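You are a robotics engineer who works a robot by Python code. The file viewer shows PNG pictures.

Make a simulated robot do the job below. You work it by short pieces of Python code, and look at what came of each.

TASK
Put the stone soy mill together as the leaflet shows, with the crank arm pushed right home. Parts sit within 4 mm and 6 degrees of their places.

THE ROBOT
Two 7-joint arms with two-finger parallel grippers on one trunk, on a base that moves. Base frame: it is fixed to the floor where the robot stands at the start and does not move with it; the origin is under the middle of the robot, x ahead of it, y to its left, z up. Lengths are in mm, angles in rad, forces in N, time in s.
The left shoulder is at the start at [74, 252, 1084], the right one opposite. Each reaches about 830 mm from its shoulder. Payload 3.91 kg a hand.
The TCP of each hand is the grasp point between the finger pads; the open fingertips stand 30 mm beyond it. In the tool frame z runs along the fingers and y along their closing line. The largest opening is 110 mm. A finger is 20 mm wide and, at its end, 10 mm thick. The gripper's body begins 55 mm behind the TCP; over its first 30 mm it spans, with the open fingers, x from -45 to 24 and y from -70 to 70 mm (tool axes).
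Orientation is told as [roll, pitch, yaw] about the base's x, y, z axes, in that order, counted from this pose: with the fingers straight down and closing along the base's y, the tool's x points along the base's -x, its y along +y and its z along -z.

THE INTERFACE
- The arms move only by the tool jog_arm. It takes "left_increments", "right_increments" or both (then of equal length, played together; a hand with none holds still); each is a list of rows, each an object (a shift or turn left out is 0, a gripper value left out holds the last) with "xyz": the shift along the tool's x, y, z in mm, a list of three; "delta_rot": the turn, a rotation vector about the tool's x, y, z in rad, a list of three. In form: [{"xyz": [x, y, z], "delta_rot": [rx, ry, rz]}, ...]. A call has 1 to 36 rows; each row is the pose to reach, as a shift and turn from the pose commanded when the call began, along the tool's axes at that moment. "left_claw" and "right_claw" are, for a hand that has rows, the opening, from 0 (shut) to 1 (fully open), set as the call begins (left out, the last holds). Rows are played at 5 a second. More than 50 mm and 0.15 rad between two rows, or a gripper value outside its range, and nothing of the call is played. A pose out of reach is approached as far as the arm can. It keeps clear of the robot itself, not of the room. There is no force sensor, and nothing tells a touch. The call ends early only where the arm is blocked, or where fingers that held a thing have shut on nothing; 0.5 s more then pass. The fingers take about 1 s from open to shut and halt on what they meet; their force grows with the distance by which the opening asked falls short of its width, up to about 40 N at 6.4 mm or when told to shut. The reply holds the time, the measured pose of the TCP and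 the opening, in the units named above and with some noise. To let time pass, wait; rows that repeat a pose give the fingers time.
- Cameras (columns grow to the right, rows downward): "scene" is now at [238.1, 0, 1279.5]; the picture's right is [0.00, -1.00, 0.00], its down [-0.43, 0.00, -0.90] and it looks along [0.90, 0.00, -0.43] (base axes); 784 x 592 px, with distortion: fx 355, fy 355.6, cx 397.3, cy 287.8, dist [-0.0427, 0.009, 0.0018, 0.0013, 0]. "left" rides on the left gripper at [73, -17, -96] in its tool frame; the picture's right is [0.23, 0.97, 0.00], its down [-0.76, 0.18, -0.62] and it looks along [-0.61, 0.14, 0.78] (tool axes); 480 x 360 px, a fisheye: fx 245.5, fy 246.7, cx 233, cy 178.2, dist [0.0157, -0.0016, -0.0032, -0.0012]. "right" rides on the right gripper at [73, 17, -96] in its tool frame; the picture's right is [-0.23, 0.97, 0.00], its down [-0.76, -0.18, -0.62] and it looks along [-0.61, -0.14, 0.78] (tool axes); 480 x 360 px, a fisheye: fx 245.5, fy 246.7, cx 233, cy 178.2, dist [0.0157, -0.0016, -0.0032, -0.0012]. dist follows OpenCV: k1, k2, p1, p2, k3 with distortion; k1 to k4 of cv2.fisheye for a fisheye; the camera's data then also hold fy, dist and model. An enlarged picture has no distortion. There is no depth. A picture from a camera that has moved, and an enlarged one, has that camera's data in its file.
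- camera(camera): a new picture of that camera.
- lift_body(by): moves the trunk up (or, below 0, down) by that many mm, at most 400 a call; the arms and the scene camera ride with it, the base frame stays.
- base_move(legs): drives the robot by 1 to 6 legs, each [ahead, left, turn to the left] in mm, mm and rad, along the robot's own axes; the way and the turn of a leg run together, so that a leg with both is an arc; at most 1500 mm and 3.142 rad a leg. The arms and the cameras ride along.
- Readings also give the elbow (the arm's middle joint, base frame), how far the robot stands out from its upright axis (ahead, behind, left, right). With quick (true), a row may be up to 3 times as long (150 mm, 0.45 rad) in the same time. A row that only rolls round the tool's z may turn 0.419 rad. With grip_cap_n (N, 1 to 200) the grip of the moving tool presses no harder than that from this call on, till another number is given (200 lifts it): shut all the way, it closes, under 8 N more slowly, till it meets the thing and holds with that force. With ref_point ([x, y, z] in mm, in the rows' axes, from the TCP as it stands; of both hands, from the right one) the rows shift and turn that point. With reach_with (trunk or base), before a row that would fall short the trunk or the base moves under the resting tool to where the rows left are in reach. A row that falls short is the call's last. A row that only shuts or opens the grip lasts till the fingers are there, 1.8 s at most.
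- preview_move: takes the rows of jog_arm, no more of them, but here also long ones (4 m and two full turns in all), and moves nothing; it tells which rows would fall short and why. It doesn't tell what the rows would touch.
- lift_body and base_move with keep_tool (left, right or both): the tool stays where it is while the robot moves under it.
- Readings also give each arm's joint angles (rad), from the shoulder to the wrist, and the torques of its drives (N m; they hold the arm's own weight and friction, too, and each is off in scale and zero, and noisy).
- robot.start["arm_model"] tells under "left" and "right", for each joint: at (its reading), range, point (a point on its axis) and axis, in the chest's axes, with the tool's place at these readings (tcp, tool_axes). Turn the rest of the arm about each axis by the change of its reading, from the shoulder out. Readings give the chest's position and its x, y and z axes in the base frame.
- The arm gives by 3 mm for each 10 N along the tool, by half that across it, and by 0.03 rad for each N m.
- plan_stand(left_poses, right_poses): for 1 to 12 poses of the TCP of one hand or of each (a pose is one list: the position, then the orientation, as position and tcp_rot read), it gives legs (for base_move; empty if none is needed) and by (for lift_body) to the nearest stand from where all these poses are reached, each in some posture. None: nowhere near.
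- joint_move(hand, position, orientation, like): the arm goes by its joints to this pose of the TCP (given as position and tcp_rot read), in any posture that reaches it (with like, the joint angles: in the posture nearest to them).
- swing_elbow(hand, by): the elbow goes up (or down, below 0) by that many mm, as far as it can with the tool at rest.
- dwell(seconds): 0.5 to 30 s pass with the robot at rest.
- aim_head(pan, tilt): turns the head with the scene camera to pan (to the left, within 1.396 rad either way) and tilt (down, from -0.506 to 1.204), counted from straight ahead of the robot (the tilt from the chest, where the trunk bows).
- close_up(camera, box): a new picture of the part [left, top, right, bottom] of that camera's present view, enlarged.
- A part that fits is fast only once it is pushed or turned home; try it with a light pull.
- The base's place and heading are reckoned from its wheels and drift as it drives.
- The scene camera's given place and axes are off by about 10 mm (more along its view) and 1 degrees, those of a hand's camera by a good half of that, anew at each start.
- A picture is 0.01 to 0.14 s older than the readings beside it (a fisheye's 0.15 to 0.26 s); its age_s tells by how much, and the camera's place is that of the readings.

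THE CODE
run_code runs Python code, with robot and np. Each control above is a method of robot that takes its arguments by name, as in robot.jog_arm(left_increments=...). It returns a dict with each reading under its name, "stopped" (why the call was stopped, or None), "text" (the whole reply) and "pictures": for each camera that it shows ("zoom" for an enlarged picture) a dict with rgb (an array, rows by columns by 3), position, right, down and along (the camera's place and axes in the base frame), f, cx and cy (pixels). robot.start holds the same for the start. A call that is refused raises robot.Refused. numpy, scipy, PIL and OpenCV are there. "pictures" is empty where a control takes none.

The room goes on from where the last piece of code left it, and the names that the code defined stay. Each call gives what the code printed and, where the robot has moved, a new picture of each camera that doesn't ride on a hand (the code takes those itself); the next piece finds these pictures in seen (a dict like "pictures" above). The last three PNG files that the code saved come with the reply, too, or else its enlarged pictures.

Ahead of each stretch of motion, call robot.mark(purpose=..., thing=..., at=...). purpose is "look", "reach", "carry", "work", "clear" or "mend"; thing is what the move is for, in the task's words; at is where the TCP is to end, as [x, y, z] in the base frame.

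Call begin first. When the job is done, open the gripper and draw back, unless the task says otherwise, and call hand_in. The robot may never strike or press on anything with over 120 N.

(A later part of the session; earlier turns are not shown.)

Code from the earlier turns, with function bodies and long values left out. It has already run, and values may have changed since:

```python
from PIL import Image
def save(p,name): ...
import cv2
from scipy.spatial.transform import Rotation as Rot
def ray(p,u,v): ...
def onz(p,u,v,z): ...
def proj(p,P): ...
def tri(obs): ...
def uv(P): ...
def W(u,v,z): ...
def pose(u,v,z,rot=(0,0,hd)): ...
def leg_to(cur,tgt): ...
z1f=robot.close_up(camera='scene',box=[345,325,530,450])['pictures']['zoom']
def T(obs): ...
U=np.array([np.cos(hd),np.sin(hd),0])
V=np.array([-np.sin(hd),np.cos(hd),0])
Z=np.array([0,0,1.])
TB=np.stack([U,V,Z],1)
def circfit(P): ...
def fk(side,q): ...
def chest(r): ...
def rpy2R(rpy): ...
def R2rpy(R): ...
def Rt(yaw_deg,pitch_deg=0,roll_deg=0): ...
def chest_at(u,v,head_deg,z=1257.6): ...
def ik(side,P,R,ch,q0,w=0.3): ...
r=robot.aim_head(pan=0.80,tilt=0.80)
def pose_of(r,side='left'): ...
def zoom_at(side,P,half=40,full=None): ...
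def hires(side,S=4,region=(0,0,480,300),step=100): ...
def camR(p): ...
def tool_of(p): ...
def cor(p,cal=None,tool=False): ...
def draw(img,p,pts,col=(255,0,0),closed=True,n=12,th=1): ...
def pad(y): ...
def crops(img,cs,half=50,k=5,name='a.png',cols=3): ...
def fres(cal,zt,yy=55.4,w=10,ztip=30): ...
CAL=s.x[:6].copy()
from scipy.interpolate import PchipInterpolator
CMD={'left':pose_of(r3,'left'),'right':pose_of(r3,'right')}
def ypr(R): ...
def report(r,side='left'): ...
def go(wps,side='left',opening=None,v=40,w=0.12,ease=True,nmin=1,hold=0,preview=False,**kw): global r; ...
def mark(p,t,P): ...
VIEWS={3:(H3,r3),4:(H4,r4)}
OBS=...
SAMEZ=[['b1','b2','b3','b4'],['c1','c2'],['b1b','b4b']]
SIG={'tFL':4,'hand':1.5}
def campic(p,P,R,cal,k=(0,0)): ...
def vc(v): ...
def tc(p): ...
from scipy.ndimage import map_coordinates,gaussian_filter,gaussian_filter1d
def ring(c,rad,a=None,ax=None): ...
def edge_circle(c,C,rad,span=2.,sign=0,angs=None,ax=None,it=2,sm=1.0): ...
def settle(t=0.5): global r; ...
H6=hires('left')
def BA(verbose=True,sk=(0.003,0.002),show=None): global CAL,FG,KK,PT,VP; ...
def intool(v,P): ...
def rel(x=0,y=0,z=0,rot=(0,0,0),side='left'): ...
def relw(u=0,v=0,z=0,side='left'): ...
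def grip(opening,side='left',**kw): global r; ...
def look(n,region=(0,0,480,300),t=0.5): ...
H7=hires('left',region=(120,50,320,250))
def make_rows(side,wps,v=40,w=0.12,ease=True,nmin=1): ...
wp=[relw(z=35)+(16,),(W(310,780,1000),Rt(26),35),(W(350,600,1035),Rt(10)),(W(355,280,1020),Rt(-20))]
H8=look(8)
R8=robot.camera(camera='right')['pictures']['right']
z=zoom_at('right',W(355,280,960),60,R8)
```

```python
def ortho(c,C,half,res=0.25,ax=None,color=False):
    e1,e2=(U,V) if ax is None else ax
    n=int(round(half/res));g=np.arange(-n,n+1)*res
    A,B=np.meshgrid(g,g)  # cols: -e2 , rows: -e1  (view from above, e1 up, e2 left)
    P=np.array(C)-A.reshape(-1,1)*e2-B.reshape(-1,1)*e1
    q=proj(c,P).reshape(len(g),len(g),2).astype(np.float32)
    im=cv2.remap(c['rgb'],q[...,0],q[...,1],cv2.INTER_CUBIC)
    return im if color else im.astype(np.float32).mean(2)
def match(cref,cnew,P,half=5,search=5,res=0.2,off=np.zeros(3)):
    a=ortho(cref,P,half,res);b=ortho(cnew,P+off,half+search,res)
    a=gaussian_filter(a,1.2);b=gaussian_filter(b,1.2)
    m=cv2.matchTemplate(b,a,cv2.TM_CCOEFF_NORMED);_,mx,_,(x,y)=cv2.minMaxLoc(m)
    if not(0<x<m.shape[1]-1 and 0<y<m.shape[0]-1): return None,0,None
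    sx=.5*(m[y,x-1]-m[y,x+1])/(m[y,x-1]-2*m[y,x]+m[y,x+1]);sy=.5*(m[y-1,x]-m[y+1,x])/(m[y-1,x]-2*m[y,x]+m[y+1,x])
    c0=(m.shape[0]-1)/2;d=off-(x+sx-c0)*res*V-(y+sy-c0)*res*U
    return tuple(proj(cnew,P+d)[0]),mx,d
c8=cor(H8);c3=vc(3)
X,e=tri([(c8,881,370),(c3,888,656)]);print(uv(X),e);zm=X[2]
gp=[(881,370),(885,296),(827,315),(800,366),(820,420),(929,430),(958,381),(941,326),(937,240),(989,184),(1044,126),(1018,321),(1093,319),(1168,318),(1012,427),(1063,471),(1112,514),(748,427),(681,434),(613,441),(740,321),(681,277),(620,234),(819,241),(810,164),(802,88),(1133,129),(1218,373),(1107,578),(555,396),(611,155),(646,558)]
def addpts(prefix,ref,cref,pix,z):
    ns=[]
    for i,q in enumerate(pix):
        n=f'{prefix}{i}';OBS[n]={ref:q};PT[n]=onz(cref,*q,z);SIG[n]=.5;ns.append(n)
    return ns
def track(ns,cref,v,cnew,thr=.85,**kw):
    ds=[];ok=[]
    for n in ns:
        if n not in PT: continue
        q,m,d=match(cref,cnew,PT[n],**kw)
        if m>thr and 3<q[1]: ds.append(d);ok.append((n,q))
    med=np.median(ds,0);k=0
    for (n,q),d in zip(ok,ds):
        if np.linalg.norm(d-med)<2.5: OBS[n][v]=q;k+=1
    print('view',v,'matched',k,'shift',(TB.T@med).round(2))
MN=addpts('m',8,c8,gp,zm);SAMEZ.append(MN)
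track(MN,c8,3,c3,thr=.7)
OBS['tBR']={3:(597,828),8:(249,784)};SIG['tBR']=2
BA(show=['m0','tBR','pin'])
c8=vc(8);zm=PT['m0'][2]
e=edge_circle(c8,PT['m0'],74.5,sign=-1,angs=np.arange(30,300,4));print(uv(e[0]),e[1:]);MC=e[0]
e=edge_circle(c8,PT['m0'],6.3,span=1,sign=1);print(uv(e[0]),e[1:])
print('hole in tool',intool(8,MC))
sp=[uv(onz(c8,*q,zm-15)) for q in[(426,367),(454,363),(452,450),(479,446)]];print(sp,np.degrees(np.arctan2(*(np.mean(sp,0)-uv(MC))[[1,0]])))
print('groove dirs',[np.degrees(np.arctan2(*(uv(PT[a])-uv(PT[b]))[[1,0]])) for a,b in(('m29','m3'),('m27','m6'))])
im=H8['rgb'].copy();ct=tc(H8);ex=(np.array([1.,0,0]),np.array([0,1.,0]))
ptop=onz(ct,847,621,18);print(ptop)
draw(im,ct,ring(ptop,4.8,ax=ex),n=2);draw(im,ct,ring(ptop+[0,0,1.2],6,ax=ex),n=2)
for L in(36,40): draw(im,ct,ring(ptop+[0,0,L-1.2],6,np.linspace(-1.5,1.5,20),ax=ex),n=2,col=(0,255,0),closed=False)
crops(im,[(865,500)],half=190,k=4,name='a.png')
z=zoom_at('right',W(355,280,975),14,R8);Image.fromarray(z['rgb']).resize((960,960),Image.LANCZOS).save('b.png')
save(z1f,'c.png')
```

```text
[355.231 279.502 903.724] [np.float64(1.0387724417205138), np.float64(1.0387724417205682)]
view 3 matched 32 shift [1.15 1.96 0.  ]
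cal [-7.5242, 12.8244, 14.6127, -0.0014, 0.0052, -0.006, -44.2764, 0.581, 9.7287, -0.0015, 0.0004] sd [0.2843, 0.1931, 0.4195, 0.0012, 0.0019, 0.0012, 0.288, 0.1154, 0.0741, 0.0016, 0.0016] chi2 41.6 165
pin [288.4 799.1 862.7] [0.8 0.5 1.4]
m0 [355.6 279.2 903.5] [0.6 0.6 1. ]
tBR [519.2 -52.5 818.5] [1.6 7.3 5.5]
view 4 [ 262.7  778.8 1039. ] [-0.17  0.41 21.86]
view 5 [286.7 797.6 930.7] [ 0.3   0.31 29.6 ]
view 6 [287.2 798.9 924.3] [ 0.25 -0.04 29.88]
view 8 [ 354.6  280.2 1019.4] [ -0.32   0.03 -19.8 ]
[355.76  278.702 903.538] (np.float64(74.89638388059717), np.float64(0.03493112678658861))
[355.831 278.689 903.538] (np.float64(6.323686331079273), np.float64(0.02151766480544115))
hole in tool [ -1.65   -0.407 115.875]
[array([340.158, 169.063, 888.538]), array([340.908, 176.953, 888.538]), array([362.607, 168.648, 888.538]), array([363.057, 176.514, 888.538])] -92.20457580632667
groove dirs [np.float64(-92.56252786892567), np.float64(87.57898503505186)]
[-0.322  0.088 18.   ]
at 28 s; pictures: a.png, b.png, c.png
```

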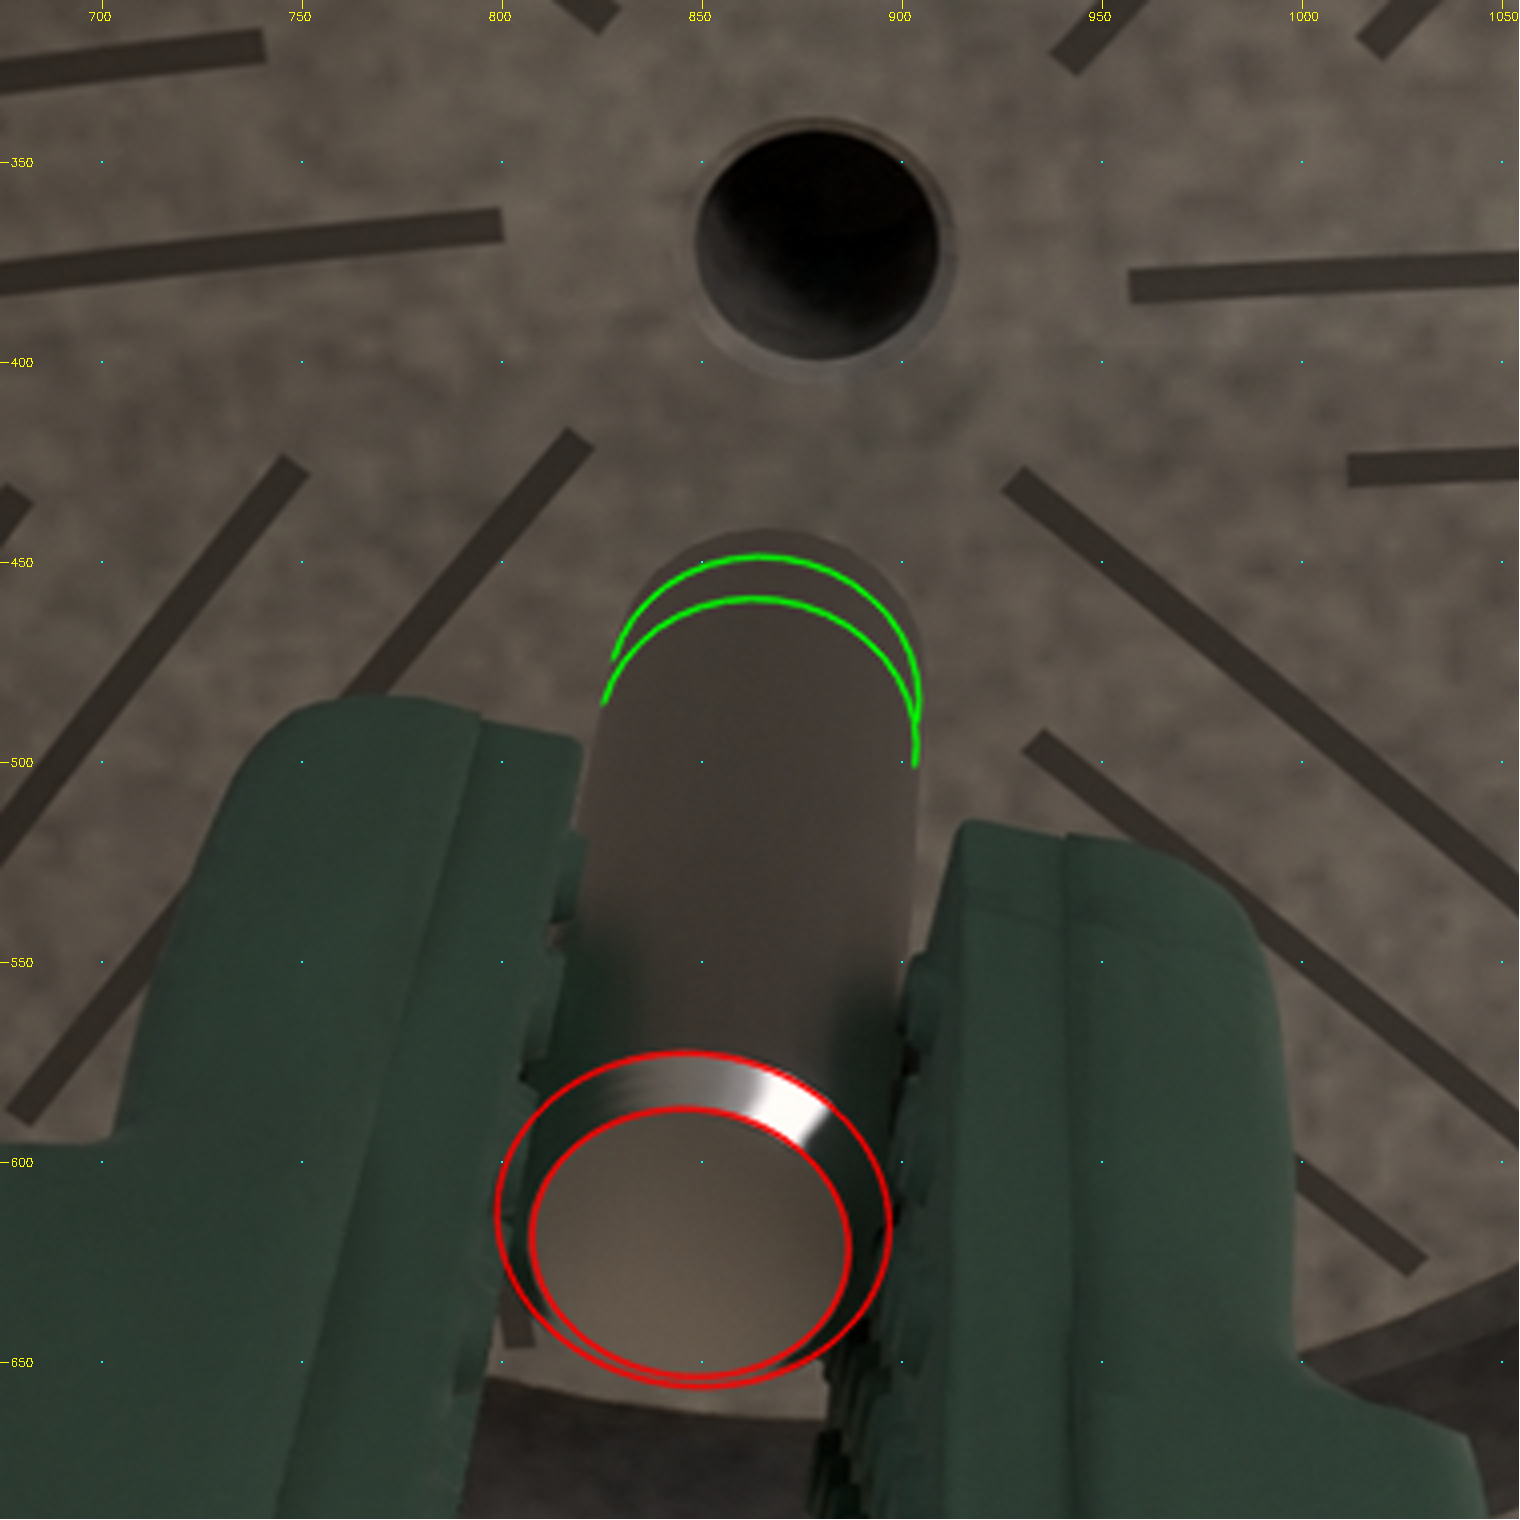

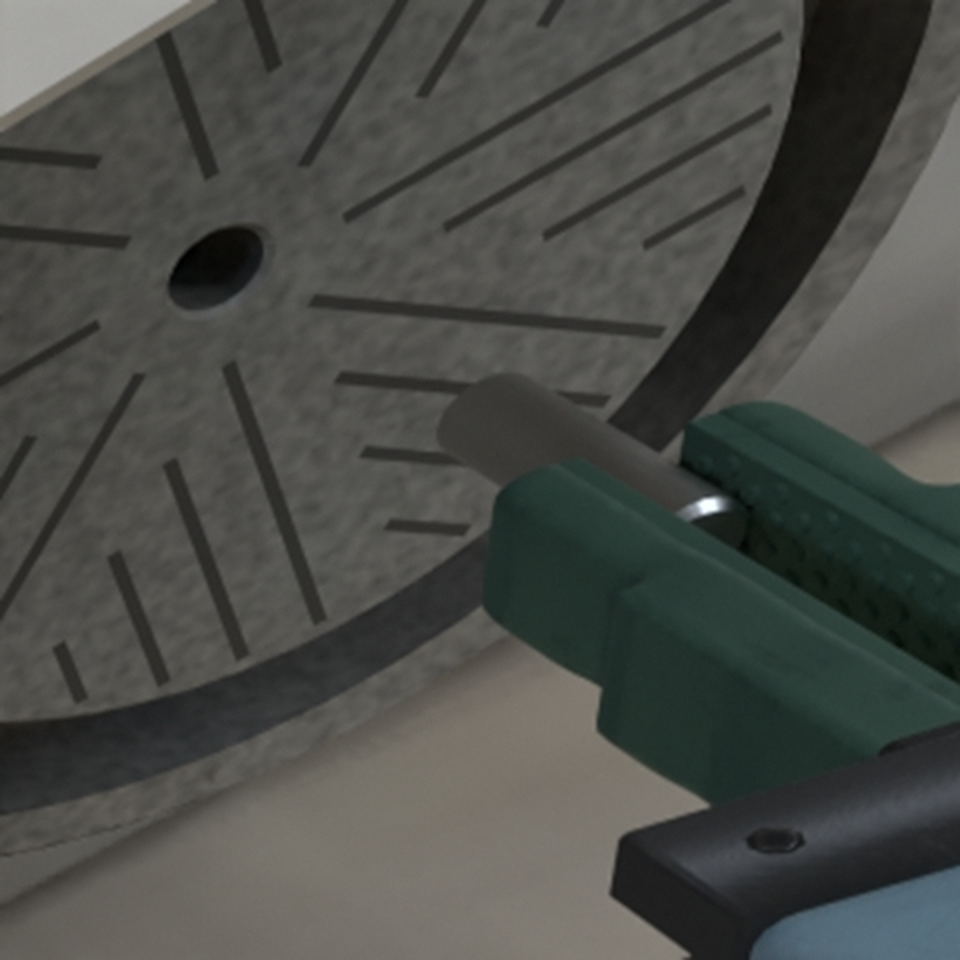

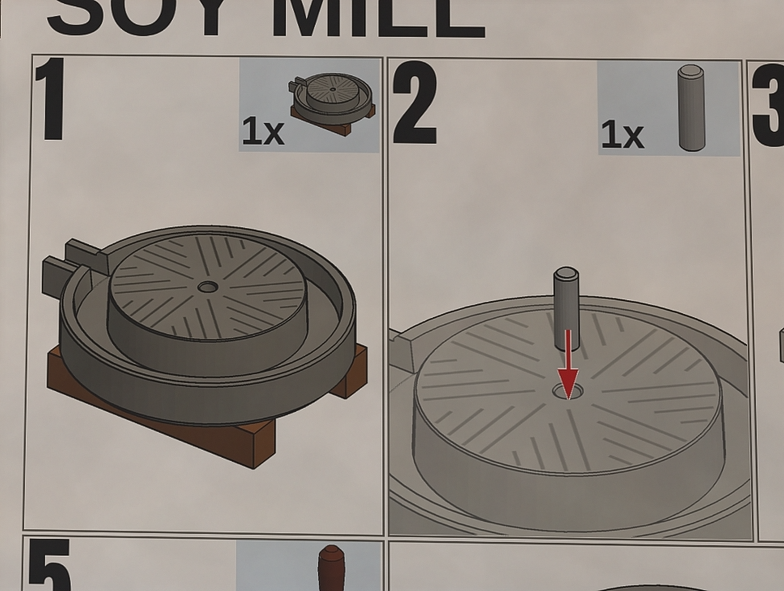

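```python
def cmd_for(v,P,R):
    # command that should give the true pose (P,R), from the offset seen in view v (taken at the present command)
    Pc,Rc=CMD['left'];Pt,Rv=VP[v]
    return np.array(P)+(Pc-Pt),Rc@Rv.T@R
Rg=Rt(-20);tip=np.array([0.2,0.1,58])
wp=[cmd_for(8,MC+Z*8-Rg@tip,Rg)+(20,),cmd_for(8,MC-Z*16-Rg@tip,Rg)+(6,)]
mark('carry','pin',wp[-1][0])
go(wp)
H9=look(9,region=(60,0,380,300));save(H9,'a.png')
track(MN,vc(8),9,cor(H9));BA(show=['m0'])
print(intool(9,MC))
z=zoom_at('right',W(355,280,915),14,R8);Image.fromarray(z['rgb']).resize((960,960),Image.LANCZOS).save('b.png')
```

```text
t 29.9 pos [356.1 278.7 945.6] rpy [  0.46  -0.23 -20.11] err [-0.2  0.4 -0.5] rot err [ 0.001 -0.004  0.002] open 10.4
  q [1.609, 0.236, -1.829, 0.637, 1.73, -1.314, 0.552] tau [31.82, -2.05, 5.23, -0.52, 0.71, 0.15, -0.09] elbow [ 146.  494. 1211.] chest [-302.7  397.  1257.7] stopped None {"left joints allow a turn about the tool's z of": [3.491, -2.443]}
t 30.4 pos [356.1 278.7 945.5] rpy [  0.46  -0.23 -20.11] err [-0.2  0.4 -0.6] rot err [ 0.001 -0.004  0.002] open 10.4
  q [1.609, 0.236, -1.829, 0.637, 1.728, -1.314, 0.552] tau [32.53, -1.85, 5.07, -0.46, 0.77, 0.23, -0.01] elbow [ 146.  494. 1211.] chest [-302.6  396.9 1257.6] stopped None {}
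view 9 matched 25 shift [0.83 0.68 0.  ]
cal [-7.4454, 12.7471, 14.6146, -0.0018, 0.0047, -0.0064, -44.2674, 0.5813, 9.7338, -0.0011, 0.0001] sd [0.2729, 0.1787, 0.3981, 0.0011, 0.0016, 0.0011, 0.2818, 0.115, 0.0735, 0.0015, 0.0015] chi2 61.1 221
('pose', 8) [ 1.5  0.8  1.6  0.3 -0.3 -0.8  0.7  0.1 -2.3  0.4  0.   0.7]
m0 [356.  279.5 903.1] [0.4 0.5 0.7]
view 5 [286.6 797.6 930.8] [ 0.3   0.31 29.6 ]
view 6 [287.1 799.  924.3] [ 0.25 -0.04 29.88]
view 8 [ 355.   280.5 1019.2] [ -0.31   0.04 -19.8 ]
view 9 [356.4 278.  945.1] [  0.48  -0.21 -20.07]
[ 0.982  0.104 41.523]
at 30 s; pictures: scene, a.png, b.png
```

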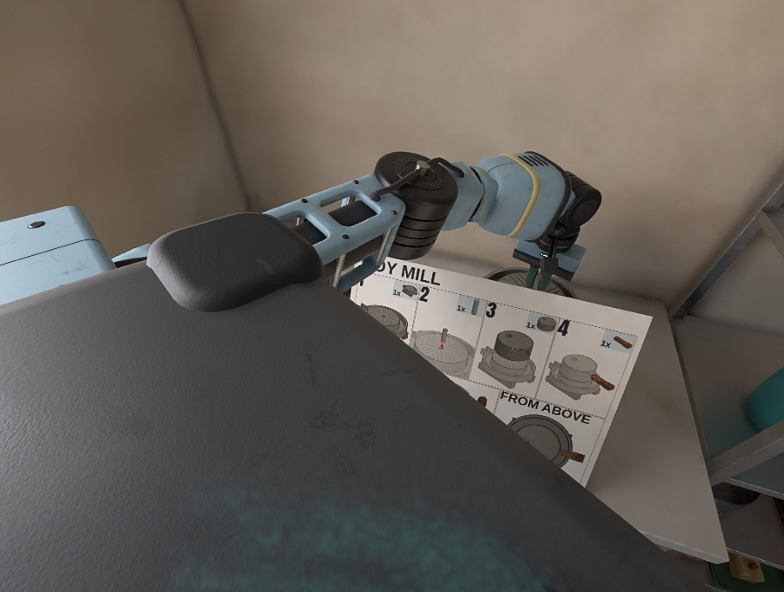

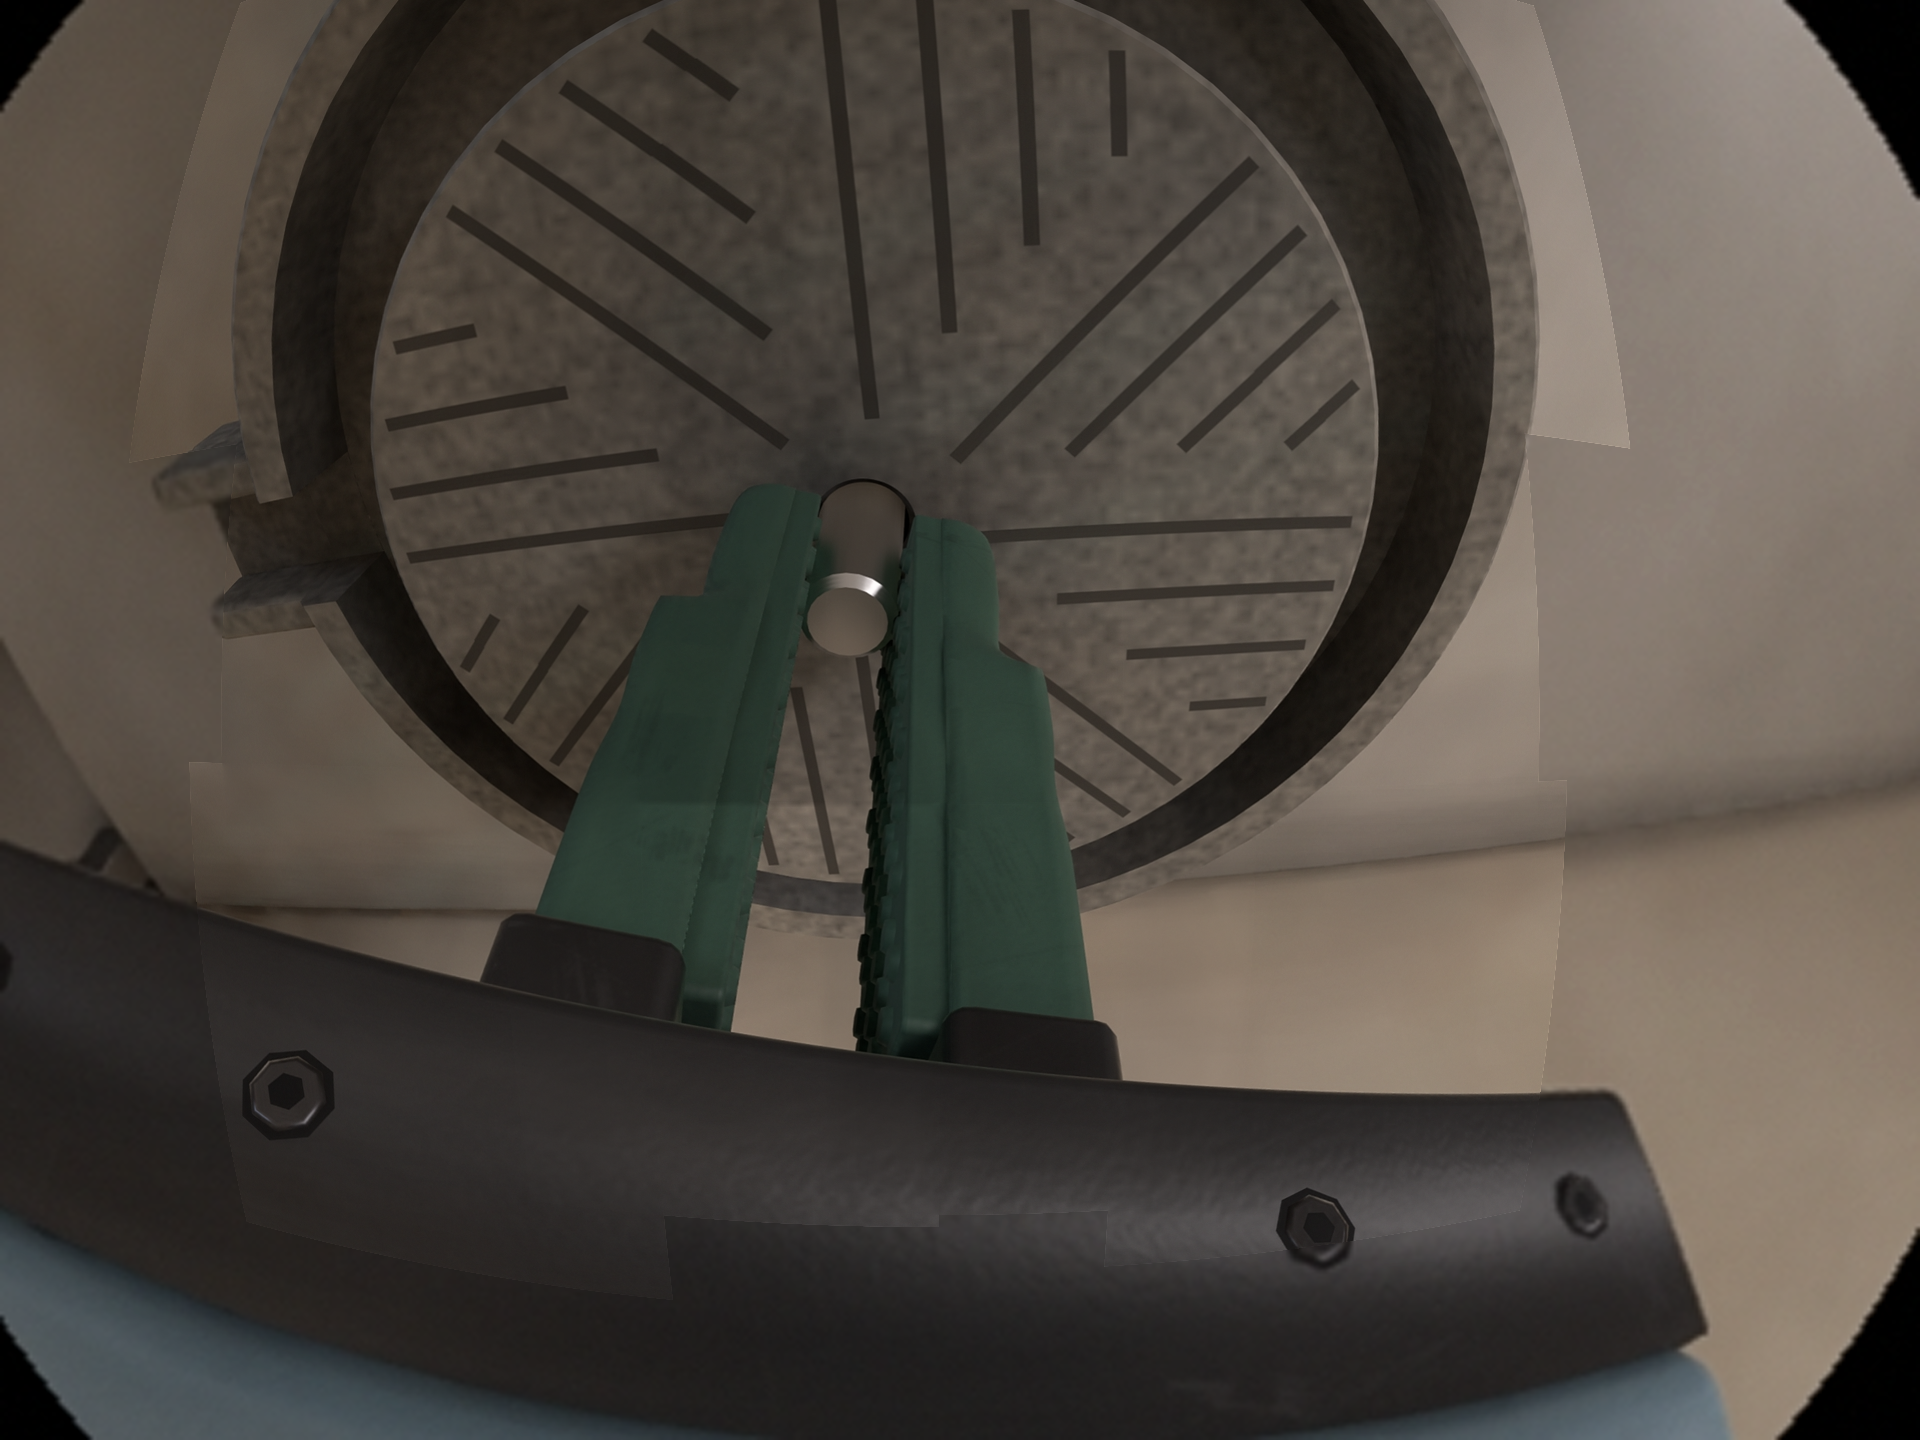

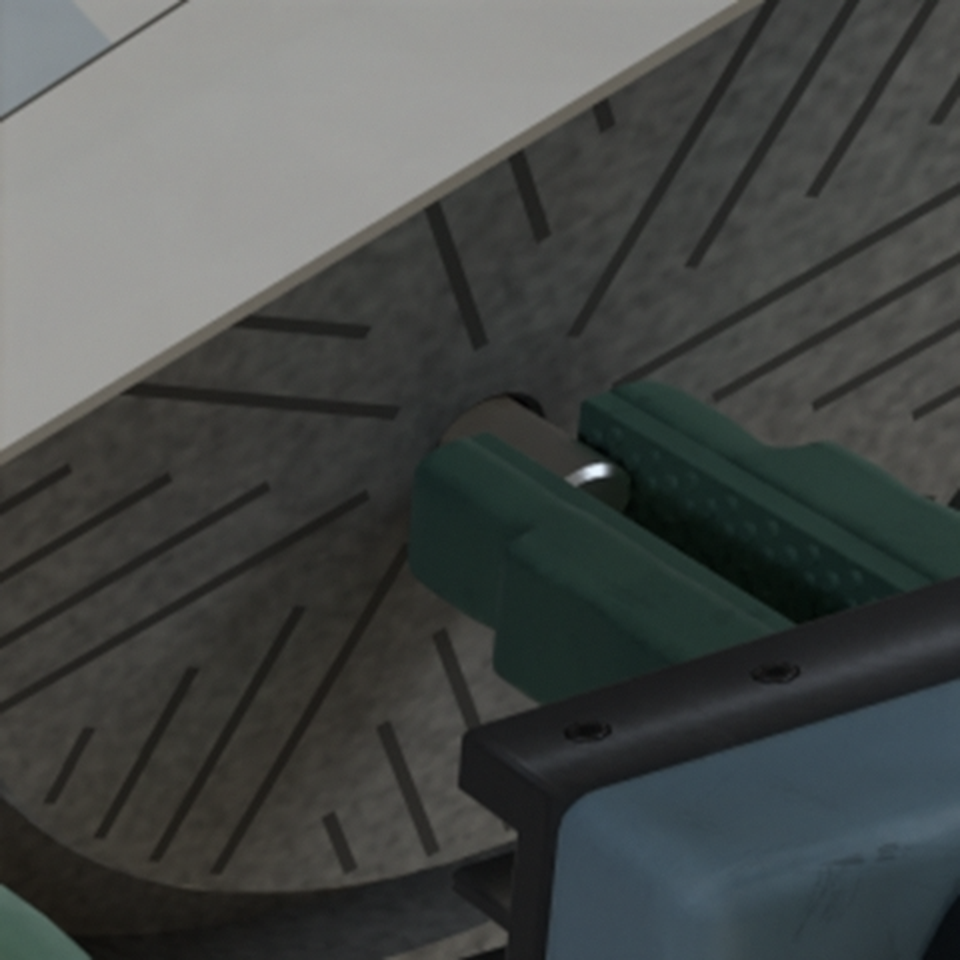

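```python
mark('work','pin',relw(z=-10)[0])
go([relw(z=-10)],v=3,ease=False)
H10=look(10,region=(60,0,380,300))
track(MN,vc(8),10,cor(H10));BA(show=['m0'])
def mill_c(): return edge_circle(vc(8),PT['m0'],74.8,sign=-1,angs=np.arange(30,300,4))[0]
MC=mill_c();print(uv(MC),intool(10,MC))
crops(H10['rgb'],[(865,570)],half=150,k=3,name='a.png')
```

```text
t 31.4 pos [356.1 278.7 939.9] rpy [  0.29  -0.11 -20.  ] err [-0.1  0.4  3.8] rot err [-0.001 -0.001  0.004] open 10.4
  q [1.593, 0.222, -1.824, 0.606, 1.726, -1.309, 0.536] tau [23.23, -2.27, 3.34, -0.02, 0.76, 0.34, -0.08] elbow [ 143.  488. 1204.] chest [-305.5  397.7 1257.6] stopped None {"left joints allow a turn about the tool's z of": [3.491, -2.443]}
t 31.9 pos [356.2 278.6 939.9] rpy [  0.29  -0.11 -20.  ] err [-0.1  0.3  3.8] rot err [-0.001 -0.001  0.004] open 10.4
  q [1.595, 0.223, -1.824, 0.607, 1.726, -1.309, 0.536] tau [23.55, -1.74, 3.07, 0.35, 0.8, 0.48, 0.02] elbow [ 143.  488. 1204.] chest [-305.2  397.6 1257.4] stopped None {}
view 10 matched 24 shift [-1.07  1.41  0.  ]
cal [-7.4614, 12.7183, 14.5885, -0.0021, 0.0049, -0.0064, -44.2804, 0.5779, 9.7319, -0.001, 0.0] sd [0.2683, 0.1725, 0.392, 0.0011, 0.0015, 0.0011, 0.28, 0.1149, 0.0737, 0.0014, 0.0015] chi2 95.5 275
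('pose', 8) [ 1.5  1.3  1.6  0.4 -0.2 -0.6  0.7  0.5 -2.3  0.5  0.2  0.9]
m0 [355.8 279.8 903.3] [0.4 0.4 0.6]
view 6 [287.  799.1 924.3] [ 0.26 -0.04 29.88]
view 8 [ 354.8  280.7 1019.2] [ -0.32   0.06 -19.78]
view 9 [356.2 278.3 945.1] [  0.46  -0.19 -20.05]
view 10 [356.3 278.4 939.8] [  0.41  -0.16 -19.99]
[355.933 279.299 903.307] [ 0.727  0.518 36.543]
at 32 s; pictures: scene, a.png
```

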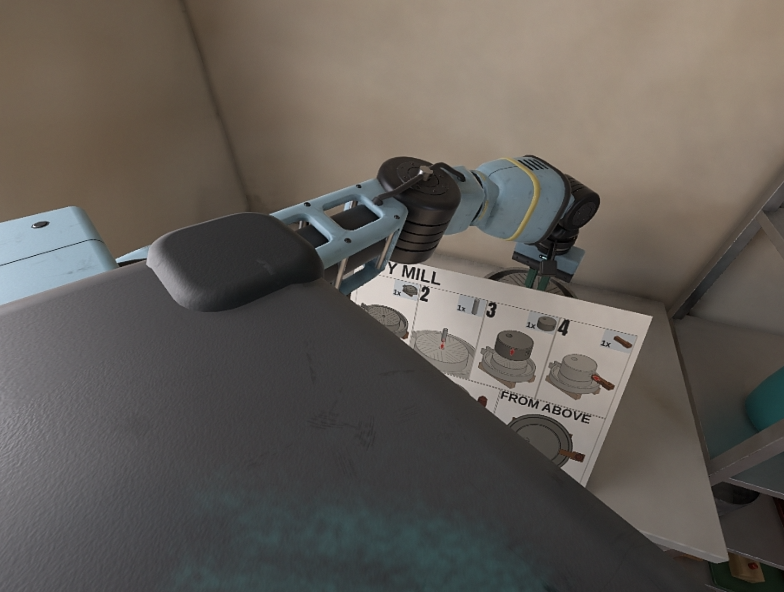

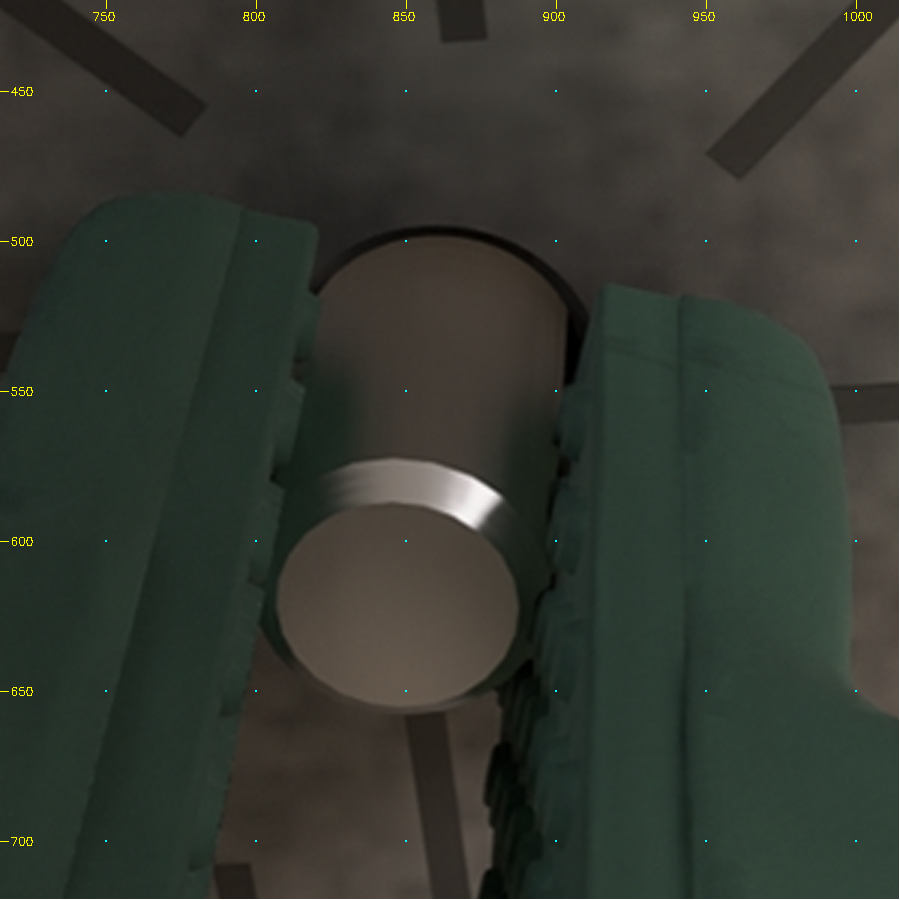

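```python
go([relw(z=-4)],v=2,ease=False,hold=1)
z=zoom_at('left',MC+Z*10,38);ct=tc(z);im=z['rgb'].copy();draw(im,ct,ring(ptop,4.8,ax=ex),n=2);draw(im,campic(z,*VP[10],CAL,KK),ring(MC,7.3),n=2,col=(0,255,0))
for n in('m1','m2','m7'): draw(im,campic(z,*VP[10],CAL,KK),ring(PT[n],.3),n=2,col=(0,255,0))
Image.fromarray(im).resize((960,960),Image.LANCZOS).save('a.png')
```

```text
t 32.5 pos [356.1 278.8 939.8] rpy [  0.06  -0.46 -20.  ] err [-0.2  0.5  7.7] rot err [-0.007 -0.005  0.004] open 10.4
  q [1.592, 0.223, -1.822, 0.606, 1.724, -1.306, 0.534] tau [17.12, -2.07, 1.65, 0.23, 0.62, 0.41, 0.0] elbow [ 144.  488. 1204.] chest [-304.   397.9 1257.7] stopped None {"left joints allow a turn about the tool's z of": [3.491, -2.443]}
at 33 s; pictures: scene, a.png
```

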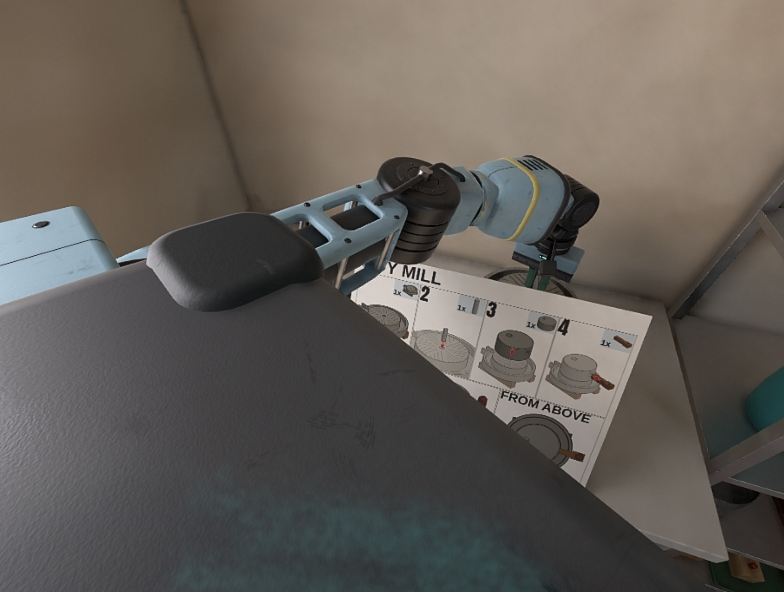

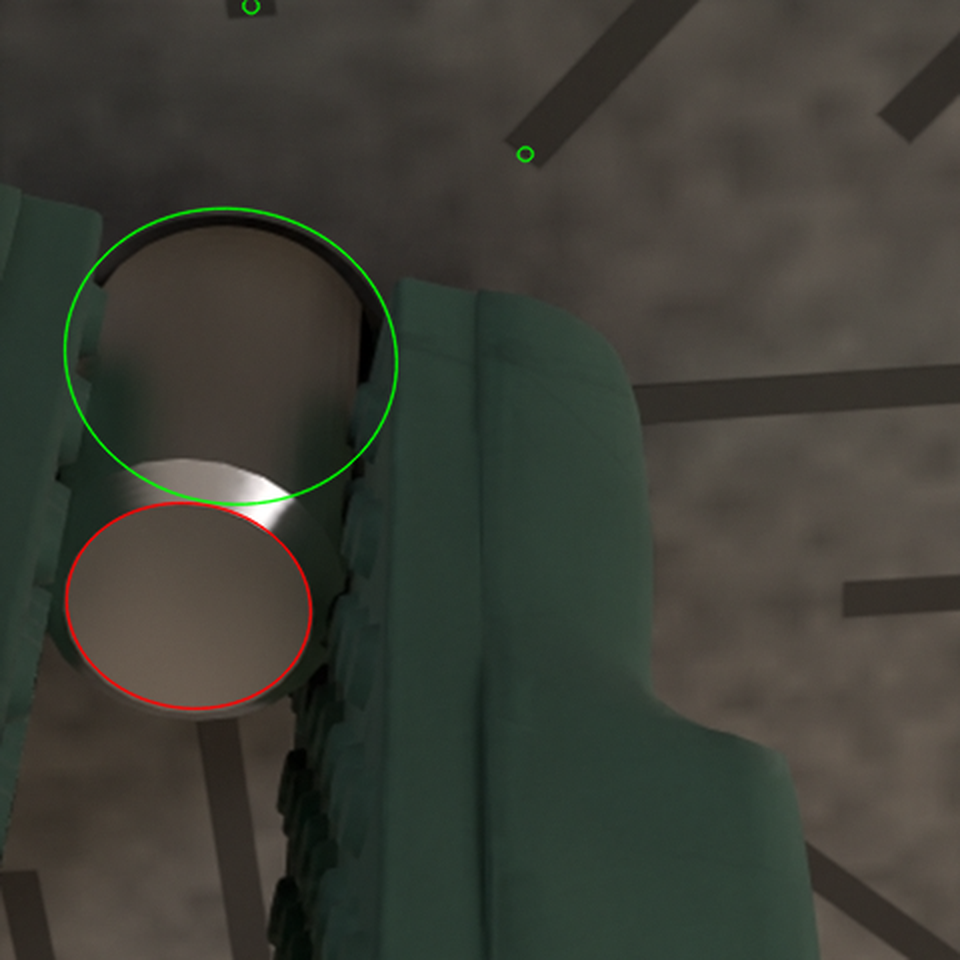

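```python
ct=tc(H6)
def onplane(c,u,v,P0,n):
    o,d=ray(c,u,v);n=np.array(n,float);return o+d*((np.array(P0)-o)@n)/(d@n)
print('finger profile',[onplane(ct,*q,[9.7,0,0],[1,0,0]).round(1) for q in[(1075,560),(1098,665),(1143,690),(1172,810),(1230,1030)]])
mark('clear','pin',relw(z=70)[0])
go([relw(z=7.5)],v=5,ease=False)
grip(30)
wp=[(W(355,285,1000),Rt(-18),30),(W(335,620,1040),Rt(18)),(W(214,965,985),Rt(53.5))]
go(wp+[(W(214,965,897),Rt(53.5))],preview=True)
```

```text
finger profile [array([ 9.7, 26.9, 26.8]), array([ 9.7, 26.6,  3.8]), array([ 9.7, 31.4,  0.8]), array([  9.7,  31. , -17.6]), array([  9.7,  31.4, -41.7])]
t 33.2 pos [356.1 278.7 939.9] rpy [  0.29  -0.17 -20.17] err [-0.1  0.4  0.3] rot err [-0.002 -0.002  0.001] open 10.4
  q [1.599, 0.234, -1.82, 0.63, 1.719, -1.309, 0.548] tau [28.63, -1.73, 4.22, -0.15, 0.68, 0.21, -0.03] elbow [ 147.  490. 1207.] chest [-302.5  395.4 1256.6] stopped None {"left joints allow a turn about the tool's z of": [3.491, -2.443]}
t 34.6 pos [355.6 277.1 937.4] rpy [  0.06   0.29 -20.11] err [-0.7 -1.2 -2.2] rot err [-0.003  0.007  0.002] open 29.4
  q [1.59, 0.229, -1.815, 0.616, 1.724, -1.309, 0.539] tau [33.05, -0.39, 4.06, -1.1, -0.17, 0.11, -0.03] elbow [ 145.  492. 1203.] chest [-302.8  395.2 1256.9] stopped None {"left joints allow a turn about the tool's z of": [3.491, -2.443]}
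26 every row is in reach
at 35 s; pictures: scene
```

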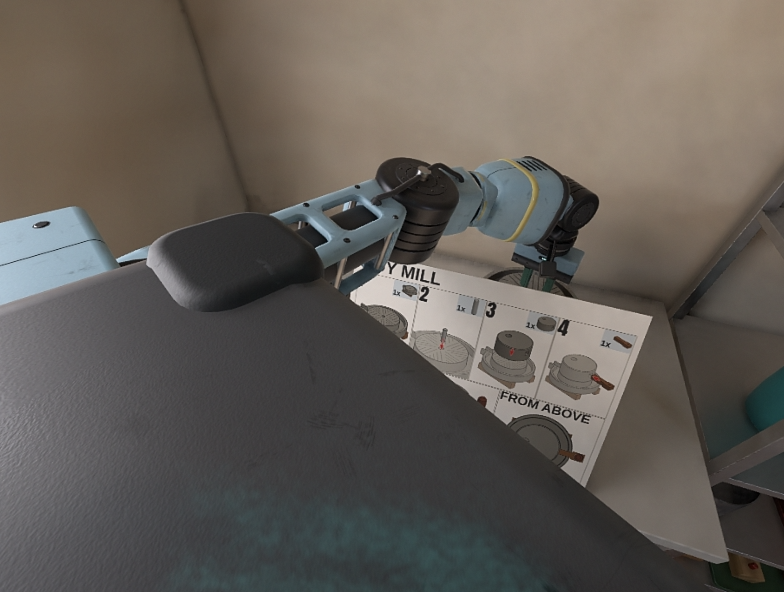

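```python
mark('reach','upper stone',W(214,965,897))
go(wp,opening=110)
H11=look(11);save(H11,'a.png')
z=zoom_at('right',MC+Z*10,18);Image.fromarray(z['rgb']).resize((960,960),Image.LANCZOS).save('b.png');zR11=z
```

```text
t 40.1 pos [213.9 964.6 981.9] rpy [ 0.06  0.17 53.57] err [-0.1 -0.4 -3.1] rot err [-0.002  0.003  0.001] open 110.0
  q [1.911, 1.948, -1.906, 1.415, 1.532, -1.4, 0.922] tau [1.01, -4.46, 8.21, 0.02, -0.09, 0.09, -0.04] elbow [ -87.  931. 1226.] chest [-301.9  396.1 1256.9] stopped None {"left joints allow a turn about the tool's z of": [3.84, -2.094]}
t 40.6 pos [214.  964.4 982. ] rpy [ 0.06  0.17 53.57] err [ 0.  -0.6 -3. ] rot err [-0.002  0.003  0.001] open 110.0
  q [1.911, 1.948, -1.906, 1.415, 1.532, -1.4, 0.922] tau [1.19, -4.17, 7.96, -0.12, -0.07, 0.05, -0.04] elbow [ -87.  931. 1226.] chest [-301.9  396.1 1256.9] stopped None {}
at 41 s; pictures: scene, a.png, b.png
```

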